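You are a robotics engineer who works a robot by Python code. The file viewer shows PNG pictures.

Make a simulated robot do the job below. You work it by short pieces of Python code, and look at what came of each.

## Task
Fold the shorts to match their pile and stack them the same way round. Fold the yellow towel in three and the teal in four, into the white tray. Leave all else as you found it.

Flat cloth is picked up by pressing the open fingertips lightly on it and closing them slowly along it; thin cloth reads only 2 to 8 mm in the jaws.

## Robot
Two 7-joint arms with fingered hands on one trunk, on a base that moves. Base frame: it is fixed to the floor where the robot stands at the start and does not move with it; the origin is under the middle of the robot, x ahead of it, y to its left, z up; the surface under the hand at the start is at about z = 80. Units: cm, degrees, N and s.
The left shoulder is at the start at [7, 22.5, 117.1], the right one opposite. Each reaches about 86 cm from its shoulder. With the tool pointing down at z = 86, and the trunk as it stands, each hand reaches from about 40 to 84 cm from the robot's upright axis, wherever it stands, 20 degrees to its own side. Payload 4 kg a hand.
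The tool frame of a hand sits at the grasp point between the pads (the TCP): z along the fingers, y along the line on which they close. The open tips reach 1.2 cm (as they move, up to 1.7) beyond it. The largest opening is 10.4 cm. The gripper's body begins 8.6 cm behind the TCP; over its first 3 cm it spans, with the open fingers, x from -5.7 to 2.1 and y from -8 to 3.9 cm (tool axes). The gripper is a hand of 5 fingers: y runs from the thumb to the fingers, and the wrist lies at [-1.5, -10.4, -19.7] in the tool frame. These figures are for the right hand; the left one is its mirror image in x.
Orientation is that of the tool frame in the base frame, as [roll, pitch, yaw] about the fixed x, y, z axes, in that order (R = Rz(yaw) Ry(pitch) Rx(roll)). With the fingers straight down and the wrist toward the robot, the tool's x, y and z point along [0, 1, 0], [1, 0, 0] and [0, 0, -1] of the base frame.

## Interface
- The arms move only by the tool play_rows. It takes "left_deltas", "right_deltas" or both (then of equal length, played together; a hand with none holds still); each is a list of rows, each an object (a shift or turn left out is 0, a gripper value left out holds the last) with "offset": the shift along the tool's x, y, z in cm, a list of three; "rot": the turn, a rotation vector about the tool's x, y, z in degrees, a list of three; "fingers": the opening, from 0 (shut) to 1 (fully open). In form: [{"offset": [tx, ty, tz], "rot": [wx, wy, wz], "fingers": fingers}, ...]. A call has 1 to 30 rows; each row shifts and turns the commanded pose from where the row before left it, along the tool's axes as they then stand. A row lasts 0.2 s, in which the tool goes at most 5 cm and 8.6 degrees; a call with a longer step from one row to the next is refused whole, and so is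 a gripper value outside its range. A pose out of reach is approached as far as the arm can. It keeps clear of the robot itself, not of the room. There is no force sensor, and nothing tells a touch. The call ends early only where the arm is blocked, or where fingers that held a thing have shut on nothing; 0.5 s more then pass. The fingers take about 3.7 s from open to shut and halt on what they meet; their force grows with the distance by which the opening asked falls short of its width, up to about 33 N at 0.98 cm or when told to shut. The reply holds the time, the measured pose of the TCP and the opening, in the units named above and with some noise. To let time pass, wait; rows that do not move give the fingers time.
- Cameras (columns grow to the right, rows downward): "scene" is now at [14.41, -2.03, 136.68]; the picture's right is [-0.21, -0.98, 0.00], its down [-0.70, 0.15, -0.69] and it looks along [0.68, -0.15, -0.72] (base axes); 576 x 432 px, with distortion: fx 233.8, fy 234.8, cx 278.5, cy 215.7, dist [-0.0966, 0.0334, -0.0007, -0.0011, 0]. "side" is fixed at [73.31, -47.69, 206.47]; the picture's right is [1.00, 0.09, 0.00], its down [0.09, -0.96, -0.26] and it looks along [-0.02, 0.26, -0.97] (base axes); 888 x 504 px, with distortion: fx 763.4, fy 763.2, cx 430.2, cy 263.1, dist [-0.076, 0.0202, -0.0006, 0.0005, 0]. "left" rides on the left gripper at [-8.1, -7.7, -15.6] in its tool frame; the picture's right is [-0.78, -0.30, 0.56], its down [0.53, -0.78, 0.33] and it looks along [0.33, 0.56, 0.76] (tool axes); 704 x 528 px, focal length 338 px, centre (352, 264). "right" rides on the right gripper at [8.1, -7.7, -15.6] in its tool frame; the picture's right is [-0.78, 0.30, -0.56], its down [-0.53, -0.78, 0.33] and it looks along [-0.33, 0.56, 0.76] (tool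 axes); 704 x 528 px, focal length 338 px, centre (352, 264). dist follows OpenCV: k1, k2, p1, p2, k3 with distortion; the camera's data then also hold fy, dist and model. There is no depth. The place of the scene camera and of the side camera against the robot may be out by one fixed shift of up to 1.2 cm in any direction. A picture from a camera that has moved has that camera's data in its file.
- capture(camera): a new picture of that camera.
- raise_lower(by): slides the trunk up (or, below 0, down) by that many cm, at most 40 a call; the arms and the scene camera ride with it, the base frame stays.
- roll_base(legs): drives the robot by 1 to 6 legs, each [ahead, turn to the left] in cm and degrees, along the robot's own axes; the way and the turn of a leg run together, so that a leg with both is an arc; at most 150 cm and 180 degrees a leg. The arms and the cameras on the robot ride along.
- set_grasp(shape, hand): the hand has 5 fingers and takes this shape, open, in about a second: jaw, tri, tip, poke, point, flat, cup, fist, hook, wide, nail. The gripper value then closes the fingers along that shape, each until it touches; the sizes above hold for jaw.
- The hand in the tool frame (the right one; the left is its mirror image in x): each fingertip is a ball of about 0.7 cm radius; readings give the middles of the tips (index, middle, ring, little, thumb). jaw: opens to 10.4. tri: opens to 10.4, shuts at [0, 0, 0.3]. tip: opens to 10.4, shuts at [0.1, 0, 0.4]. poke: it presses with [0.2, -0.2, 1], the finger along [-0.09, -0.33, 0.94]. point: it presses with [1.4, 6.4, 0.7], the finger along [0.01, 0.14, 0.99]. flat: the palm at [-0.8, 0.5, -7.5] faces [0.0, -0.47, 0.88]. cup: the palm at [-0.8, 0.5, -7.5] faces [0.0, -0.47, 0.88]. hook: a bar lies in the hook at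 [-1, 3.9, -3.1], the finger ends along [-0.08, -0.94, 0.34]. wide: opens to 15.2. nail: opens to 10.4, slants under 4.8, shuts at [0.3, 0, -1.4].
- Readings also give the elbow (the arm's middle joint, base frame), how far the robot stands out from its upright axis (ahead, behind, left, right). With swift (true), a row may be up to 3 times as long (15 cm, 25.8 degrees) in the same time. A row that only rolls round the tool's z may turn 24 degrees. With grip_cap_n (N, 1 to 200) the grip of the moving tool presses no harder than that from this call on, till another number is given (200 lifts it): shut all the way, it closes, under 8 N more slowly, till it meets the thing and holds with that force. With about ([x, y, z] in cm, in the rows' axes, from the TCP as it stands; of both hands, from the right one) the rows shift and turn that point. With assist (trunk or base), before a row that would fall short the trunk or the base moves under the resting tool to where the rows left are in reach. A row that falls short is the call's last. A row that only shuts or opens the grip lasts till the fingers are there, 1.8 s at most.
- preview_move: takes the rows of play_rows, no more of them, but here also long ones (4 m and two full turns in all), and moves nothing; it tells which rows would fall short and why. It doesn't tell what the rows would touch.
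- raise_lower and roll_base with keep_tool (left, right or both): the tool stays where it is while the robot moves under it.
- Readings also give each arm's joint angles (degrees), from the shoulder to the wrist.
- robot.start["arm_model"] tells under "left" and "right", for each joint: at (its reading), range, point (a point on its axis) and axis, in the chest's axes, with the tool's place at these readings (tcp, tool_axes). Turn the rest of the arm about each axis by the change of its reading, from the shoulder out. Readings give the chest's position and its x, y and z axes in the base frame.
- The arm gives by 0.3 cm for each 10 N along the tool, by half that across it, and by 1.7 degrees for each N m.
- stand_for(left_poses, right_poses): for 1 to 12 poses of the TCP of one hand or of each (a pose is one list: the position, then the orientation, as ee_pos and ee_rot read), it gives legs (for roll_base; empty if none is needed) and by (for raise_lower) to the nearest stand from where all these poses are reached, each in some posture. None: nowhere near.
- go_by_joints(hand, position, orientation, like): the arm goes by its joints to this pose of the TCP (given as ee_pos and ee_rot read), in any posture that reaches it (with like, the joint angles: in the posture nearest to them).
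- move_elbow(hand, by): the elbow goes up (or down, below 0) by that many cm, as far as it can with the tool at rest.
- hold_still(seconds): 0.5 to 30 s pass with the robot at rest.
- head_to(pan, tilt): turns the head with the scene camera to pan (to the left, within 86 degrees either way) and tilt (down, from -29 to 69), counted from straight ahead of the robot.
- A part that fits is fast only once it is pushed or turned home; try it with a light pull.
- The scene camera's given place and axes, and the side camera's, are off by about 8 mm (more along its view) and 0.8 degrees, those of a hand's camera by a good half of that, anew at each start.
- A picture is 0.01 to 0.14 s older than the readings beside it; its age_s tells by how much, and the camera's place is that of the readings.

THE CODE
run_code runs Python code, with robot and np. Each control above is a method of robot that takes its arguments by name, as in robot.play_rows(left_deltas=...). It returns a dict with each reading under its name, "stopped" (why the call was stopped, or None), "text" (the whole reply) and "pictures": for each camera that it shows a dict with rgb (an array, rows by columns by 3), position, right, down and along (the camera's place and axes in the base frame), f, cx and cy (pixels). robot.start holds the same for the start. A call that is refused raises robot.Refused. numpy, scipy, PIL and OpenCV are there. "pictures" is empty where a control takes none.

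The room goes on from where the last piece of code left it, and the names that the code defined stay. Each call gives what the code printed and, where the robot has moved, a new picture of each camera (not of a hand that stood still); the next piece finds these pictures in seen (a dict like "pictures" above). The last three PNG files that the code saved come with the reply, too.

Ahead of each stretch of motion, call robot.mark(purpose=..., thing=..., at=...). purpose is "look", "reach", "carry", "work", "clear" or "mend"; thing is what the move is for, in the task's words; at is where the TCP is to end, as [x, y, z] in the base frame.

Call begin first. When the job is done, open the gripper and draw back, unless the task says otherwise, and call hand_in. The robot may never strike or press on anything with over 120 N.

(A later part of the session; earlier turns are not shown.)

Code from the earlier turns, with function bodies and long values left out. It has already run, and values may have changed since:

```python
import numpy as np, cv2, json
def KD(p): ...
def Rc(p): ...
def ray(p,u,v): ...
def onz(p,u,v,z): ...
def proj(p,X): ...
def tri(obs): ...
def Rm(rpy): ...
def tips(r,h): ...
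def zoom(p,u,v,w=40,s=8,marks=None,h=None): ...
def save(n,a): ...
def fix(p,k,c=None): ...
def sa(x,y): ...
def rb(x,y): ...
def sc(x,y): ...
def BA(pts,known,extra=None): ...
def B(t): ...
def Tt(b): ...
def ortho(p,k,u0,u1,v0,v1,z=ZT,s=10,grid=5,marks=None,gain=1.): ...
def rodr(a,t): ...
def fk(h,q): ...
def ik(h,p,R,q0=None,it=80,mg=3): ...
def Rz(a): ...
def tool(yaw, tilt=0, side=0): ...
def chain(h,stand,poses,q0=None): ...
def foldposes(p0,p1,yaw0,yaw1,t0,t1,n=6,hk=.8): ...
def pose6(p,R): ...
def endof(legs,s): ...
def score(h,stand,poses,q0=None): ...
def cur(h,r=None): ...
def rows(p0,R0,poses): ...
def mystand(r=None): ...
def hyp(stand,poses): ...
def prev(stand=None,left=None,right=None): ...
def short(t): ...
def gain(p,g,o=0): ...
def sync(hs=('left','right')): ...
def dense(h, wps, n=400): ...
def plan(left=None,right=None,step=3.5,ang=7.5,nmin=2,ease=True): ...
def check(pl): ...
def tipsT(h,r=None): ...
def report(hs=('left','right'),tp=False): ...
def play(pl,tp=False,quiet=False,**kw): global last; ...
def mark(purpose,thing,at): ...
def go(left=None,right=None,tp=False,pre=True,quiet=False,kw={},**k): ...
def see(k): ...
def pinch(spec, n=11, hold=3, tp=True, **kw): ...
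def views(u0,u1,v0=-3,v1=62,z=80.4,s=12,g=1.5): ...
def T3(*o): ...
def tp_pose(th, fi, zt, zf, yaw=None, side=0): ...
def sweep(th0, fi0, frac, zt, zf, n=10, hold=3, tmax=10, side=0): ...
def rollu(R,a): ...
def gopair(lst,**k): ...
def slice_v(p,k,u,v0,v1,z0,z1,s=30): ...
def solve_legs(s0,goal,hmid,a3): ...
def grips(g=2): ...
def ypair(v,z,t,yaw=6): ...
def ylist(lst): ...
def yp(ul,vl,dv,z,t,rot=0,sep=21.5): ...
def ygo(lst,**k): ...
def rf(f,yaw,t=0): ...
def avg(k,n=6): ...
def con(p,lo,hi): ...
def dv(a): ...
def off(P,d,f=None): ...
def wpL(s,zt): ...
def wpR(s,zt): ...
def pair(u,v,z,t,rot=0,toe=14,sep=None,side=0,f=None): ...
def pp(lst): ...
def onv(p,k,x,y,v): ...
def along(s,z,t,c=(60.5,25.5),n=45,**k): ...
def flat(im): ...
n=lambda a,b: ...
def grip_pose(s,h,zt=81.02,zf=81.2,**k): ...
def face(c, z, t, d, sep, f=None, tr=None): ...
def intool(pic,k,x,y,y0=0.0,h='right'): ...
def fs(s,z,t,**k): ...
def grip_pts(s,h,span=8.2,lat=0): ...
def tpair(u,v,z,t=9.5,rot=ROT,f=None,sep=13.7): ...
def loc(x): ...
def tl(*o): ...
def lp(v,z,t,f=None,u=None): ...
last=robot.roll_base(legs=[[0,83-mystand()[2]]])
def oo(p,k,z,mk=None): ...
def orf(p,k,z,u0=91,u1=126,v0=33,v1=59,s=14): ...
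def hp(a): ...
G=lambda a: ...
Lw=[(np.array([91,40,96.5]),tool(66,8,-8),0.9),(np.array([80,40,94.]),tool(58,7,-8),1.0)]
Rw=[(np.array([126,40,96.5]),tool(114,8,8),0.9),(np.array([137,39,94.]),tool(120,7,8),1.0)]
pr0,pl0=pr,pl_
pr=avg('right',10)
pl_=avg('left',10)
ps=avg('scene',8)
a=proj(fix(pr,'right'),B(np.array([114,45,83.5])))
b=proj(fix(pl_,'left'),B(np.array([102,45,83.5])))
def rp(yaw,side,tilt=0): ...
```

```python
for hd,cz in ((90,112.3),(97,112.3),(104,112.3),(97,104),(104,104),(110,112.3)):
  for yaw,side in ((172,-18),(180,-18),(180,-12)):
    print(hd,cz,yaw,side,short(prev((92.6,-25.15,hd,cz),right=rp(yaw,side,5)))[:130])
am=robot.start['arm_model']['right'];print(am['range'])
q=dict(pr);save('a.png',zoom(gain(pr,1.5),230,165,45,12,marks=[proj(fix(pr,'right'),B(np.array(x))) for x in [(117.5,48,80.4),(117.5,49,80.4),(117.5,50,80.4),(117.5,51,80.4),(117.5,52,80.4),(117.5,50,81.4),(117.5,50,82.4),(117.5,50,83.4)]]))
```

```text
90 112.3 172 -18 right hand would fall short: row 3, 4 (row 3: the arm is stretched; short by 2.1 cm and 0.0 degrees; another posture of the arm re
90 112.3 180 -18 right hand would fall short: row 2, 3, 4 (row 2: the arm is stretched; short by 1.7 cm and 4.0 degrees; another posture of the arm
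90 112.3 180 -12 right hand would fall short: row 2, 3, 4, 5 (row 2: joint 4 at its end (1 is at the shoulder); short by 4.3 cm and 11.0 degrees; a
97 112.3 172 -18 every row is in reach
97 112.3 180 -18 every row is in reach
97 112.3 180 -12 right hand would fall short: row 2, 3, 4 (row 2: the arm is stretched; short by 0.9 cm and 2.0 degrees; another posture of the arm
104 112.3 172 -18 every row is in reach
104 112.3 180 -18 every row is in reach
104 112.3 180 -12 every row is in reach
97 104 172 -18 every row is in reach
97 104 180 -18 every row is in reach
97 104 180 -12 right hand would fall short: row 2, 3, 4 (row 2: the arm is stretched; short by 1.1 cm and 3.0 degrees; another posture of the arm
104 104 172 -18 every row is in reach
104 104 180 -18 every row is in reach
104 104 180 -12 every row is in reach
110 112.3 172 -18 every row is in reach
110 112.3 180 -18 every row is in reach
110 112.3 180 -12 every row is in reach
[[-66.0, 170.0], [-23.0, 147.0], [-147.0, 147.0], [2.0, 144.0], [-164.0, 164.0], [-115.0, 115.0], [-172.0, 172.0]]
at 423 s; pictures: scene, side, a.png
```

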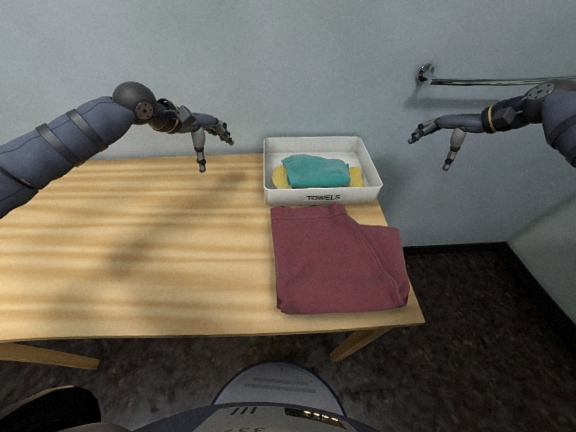

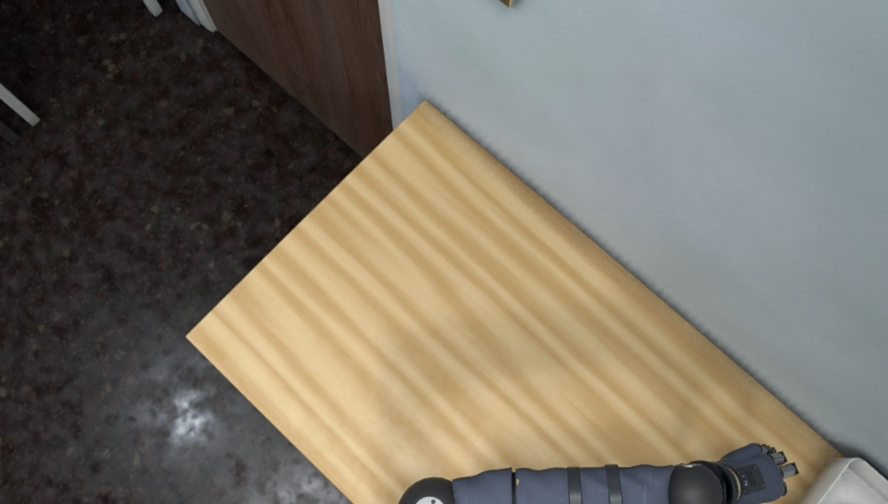

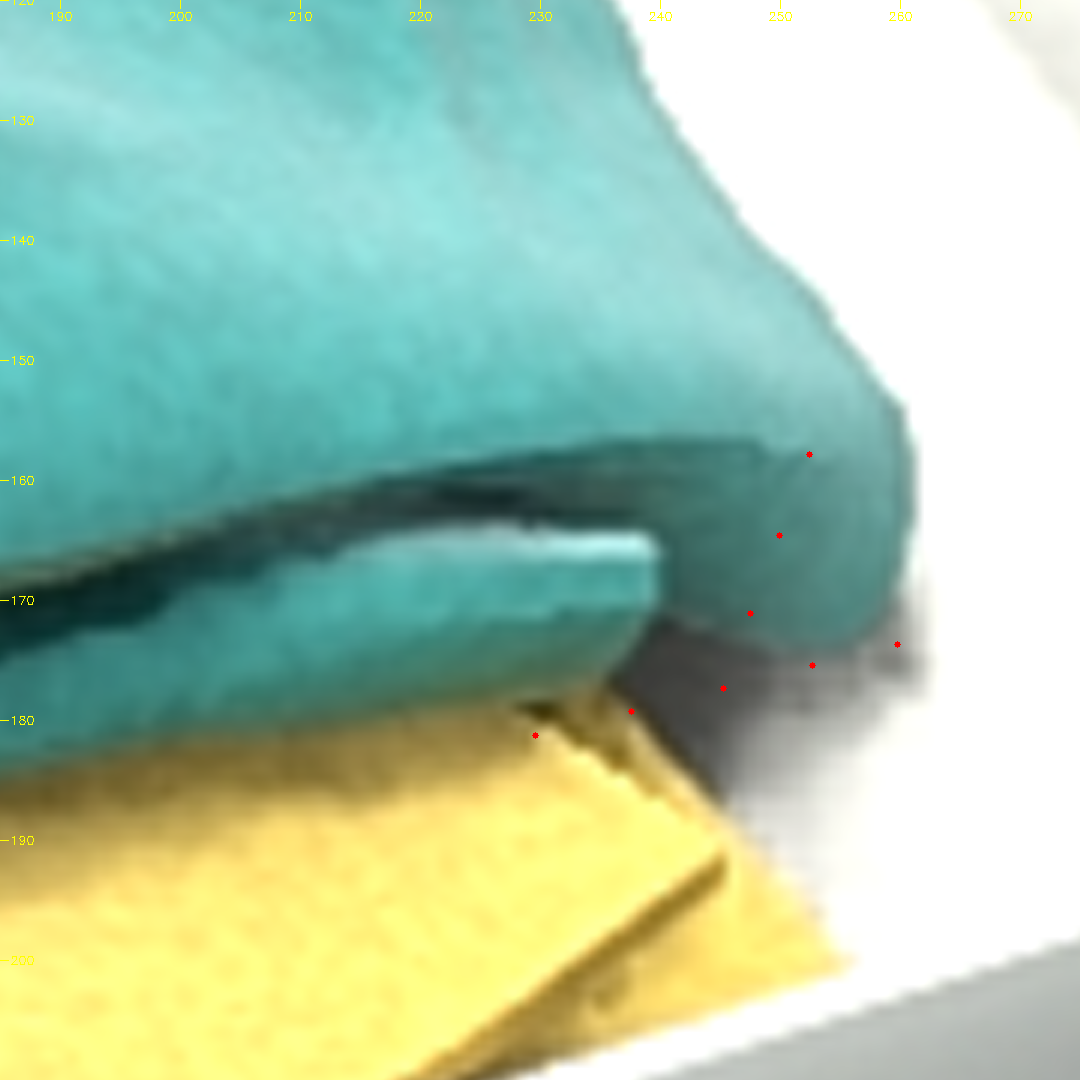

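```python
sp=robot.start['pictures'];print(sp.keys())
ims=[ortho(sp[k],k,0,130,-3,62,80.4,8,gain=1.25) for k in ('scene','side') if k in sp]
save('a.png',np.vstack(ims))
save('b.png',np.hstack([oo(ps,'scene',82.3),oo(pl0,'left',82.3),oo(pr0,'right',82.3)]))
```

```text
dict_keys(['scene', 'right', 'left', 'side'])
at 423 s; pictures: a.png, b.png
```

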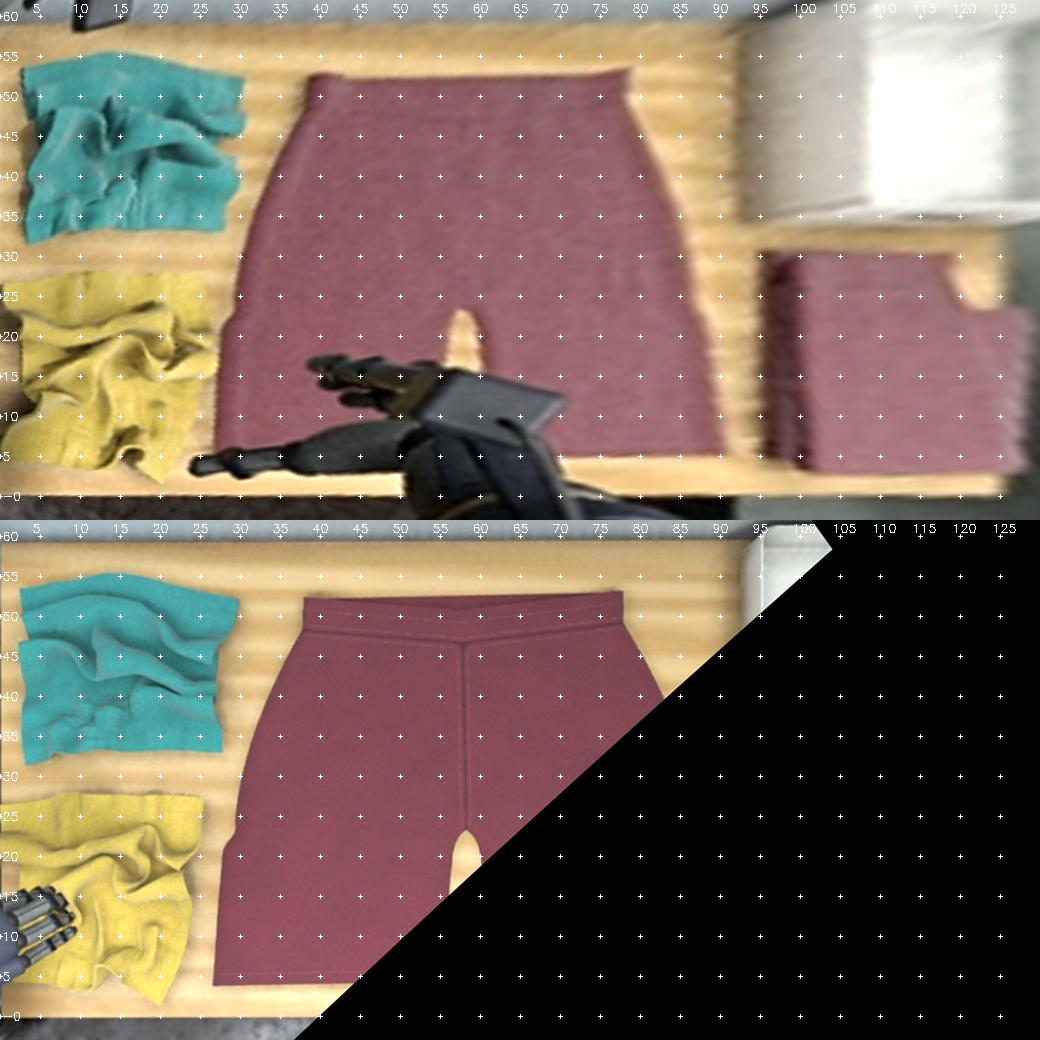

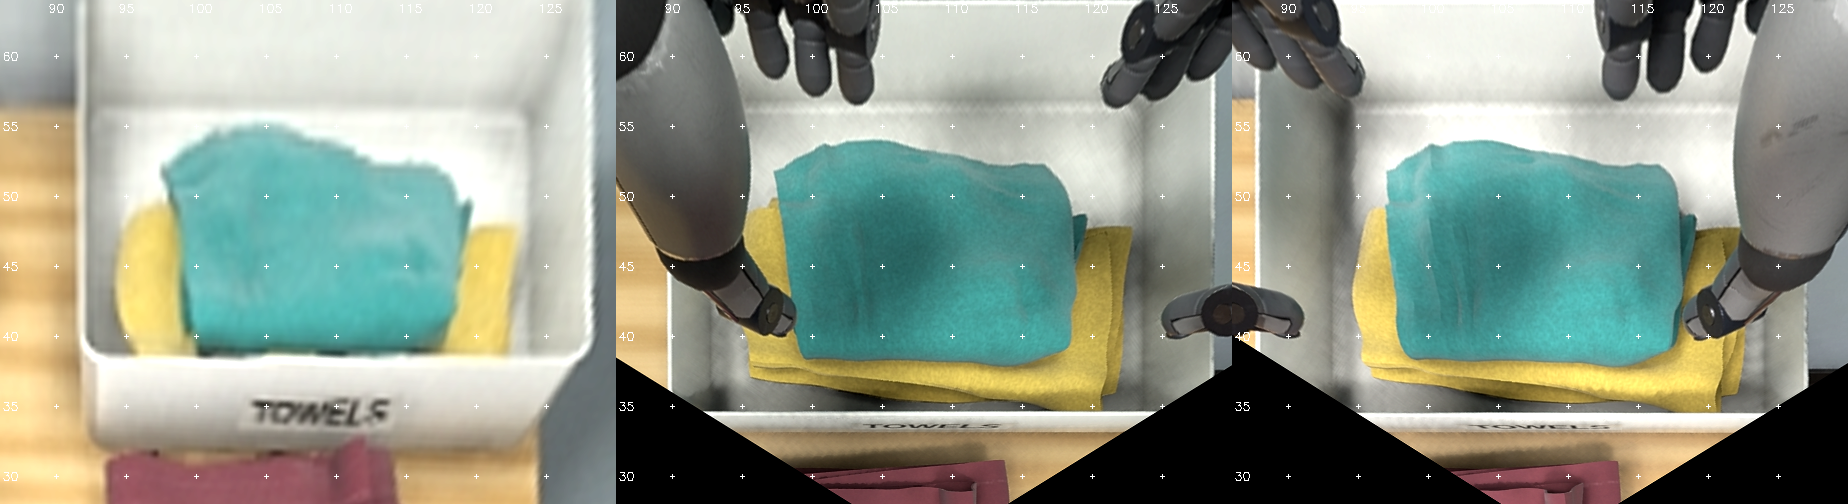

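```python
Lw=[(np.array([76,22,101.]),tool(58,12,-8),1.0)]
Rw=[(np.array([138,19,101.]),tool(120,12,8),1.0)]
mark('clear','teal towel',[138,19,101])
go(left=Lw,right=Rw,step=3.5)
pr=avg('right',4);pl_=avg('left',4);ps=avg('scene',6)
save('a.png',zoom(gain(ps,1.3),335,225,100,5))
def o2(p,k,z):
    q=dict(p);q['rgb']=np.clip(p['rgb'],0,255).astype(np.uint8);return ortho(q,k,86,132,-3,62,z,11,gain=1.4)
save('b.png',np.hstack([o2(ps,'scene',84.5),o2(pl_,'left',84.5),o2(pr,'right',84.5)]))
```

```text
left at [ 75.92  21.99 101.09] err [-0.08 -0.01  0.09] rot err [-0.3 -0.  -0. ] open 10.22 elbow [ 40.  -5. 112.]
right at [137.99  18.95 101.1 ] err [-0.01 -0.05  0.1 ] rot err [-0.1 -0.1 -0. ] open 9.86 elbow [149. -22. 112.]
at 426 s; pictures: scene, right, left, side, a.png, b.png
```

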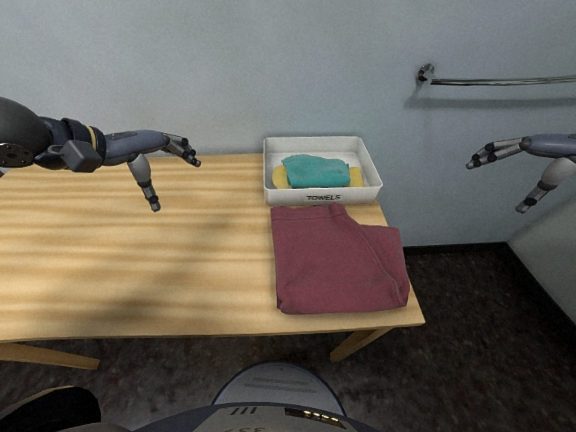

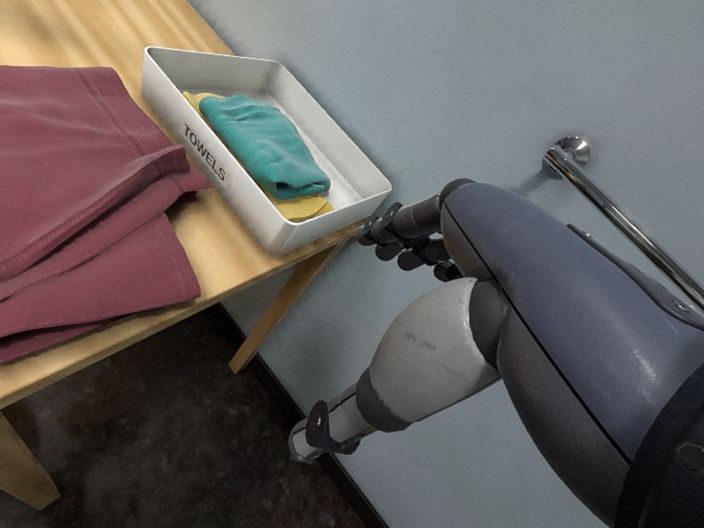

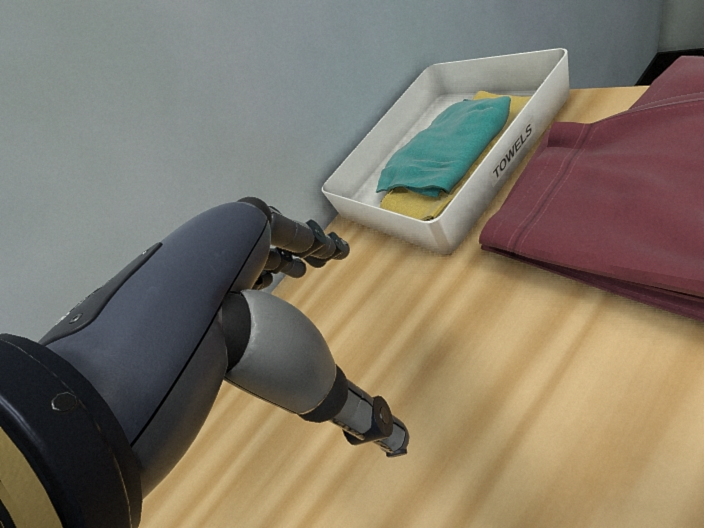

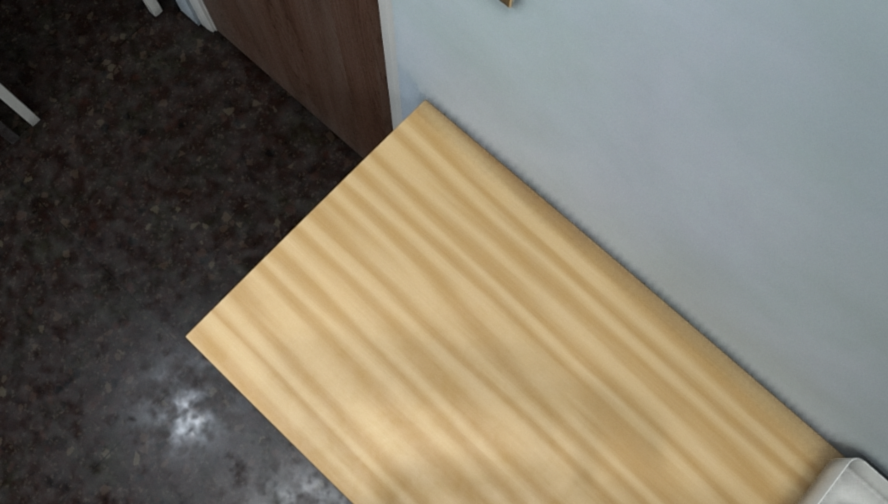

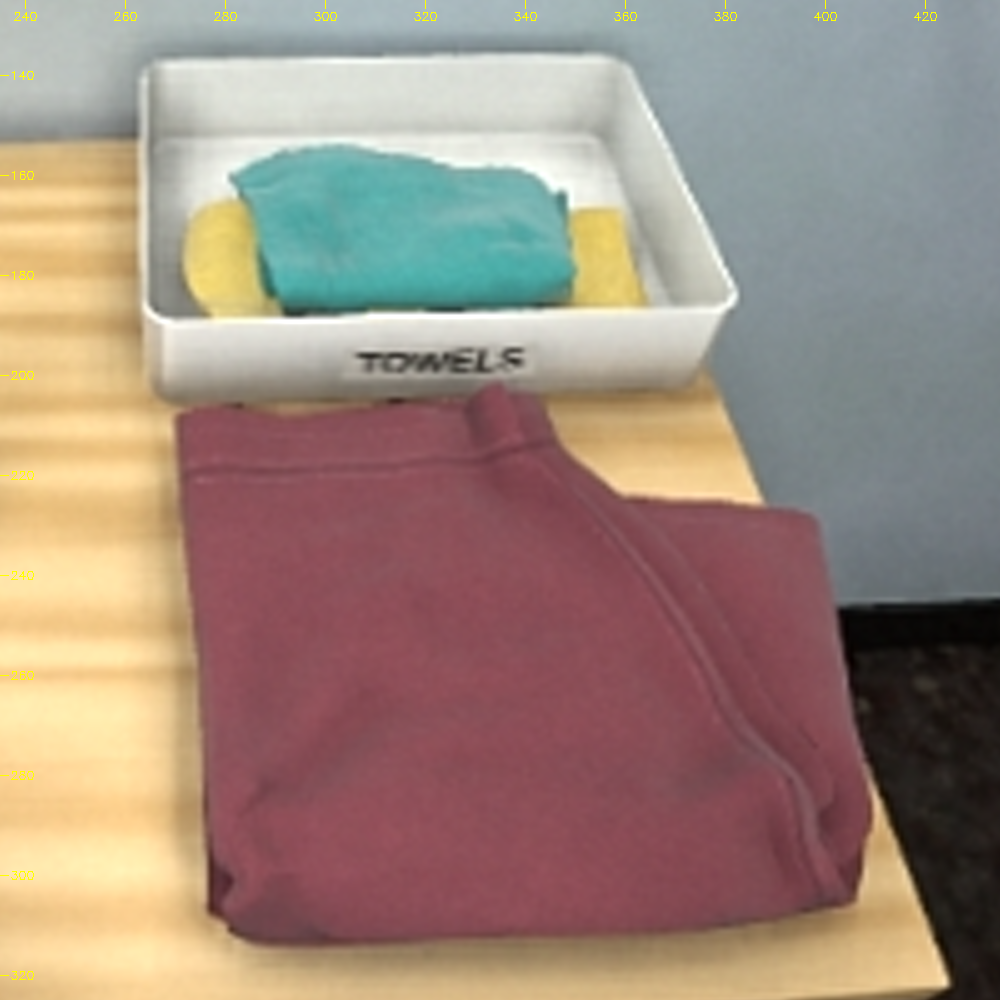

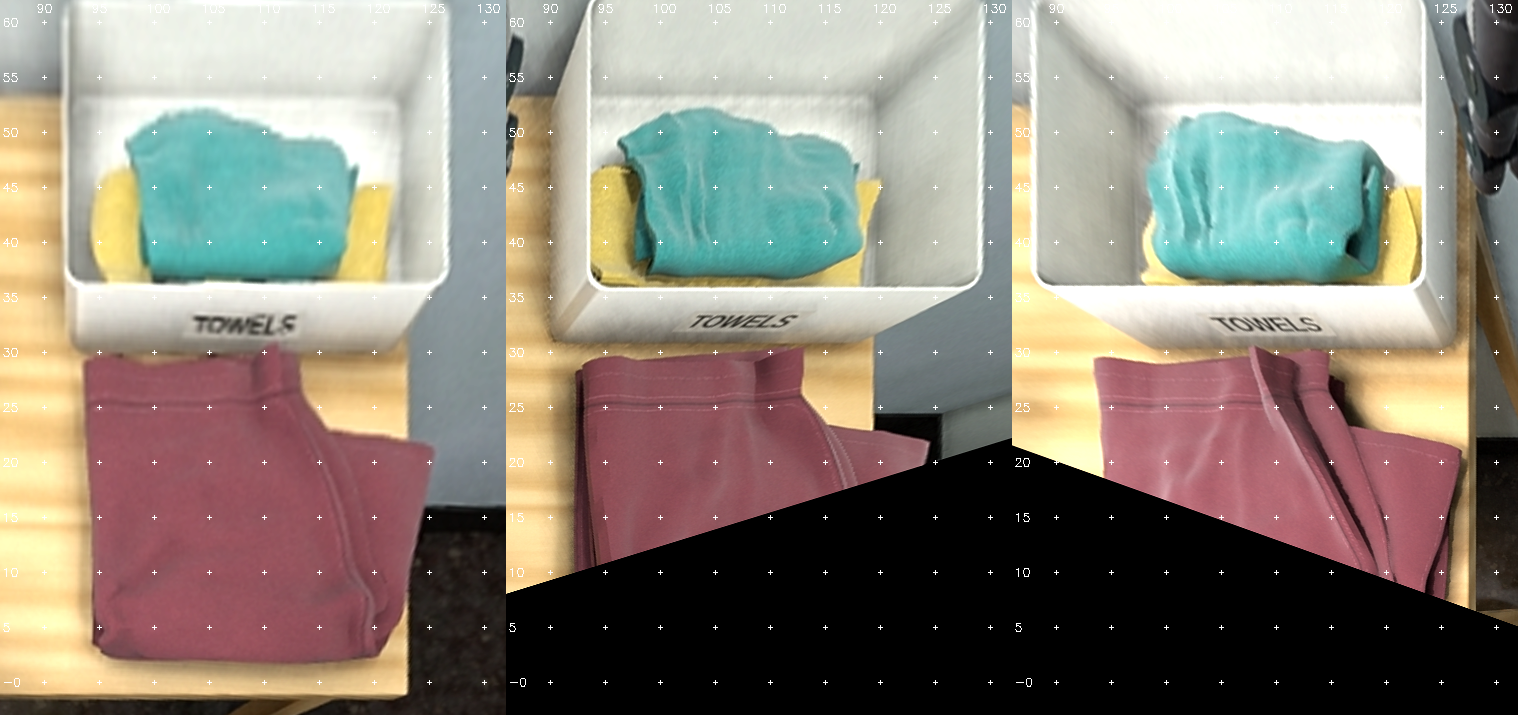

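Request:
hand_in()

```text
Handed in.
```

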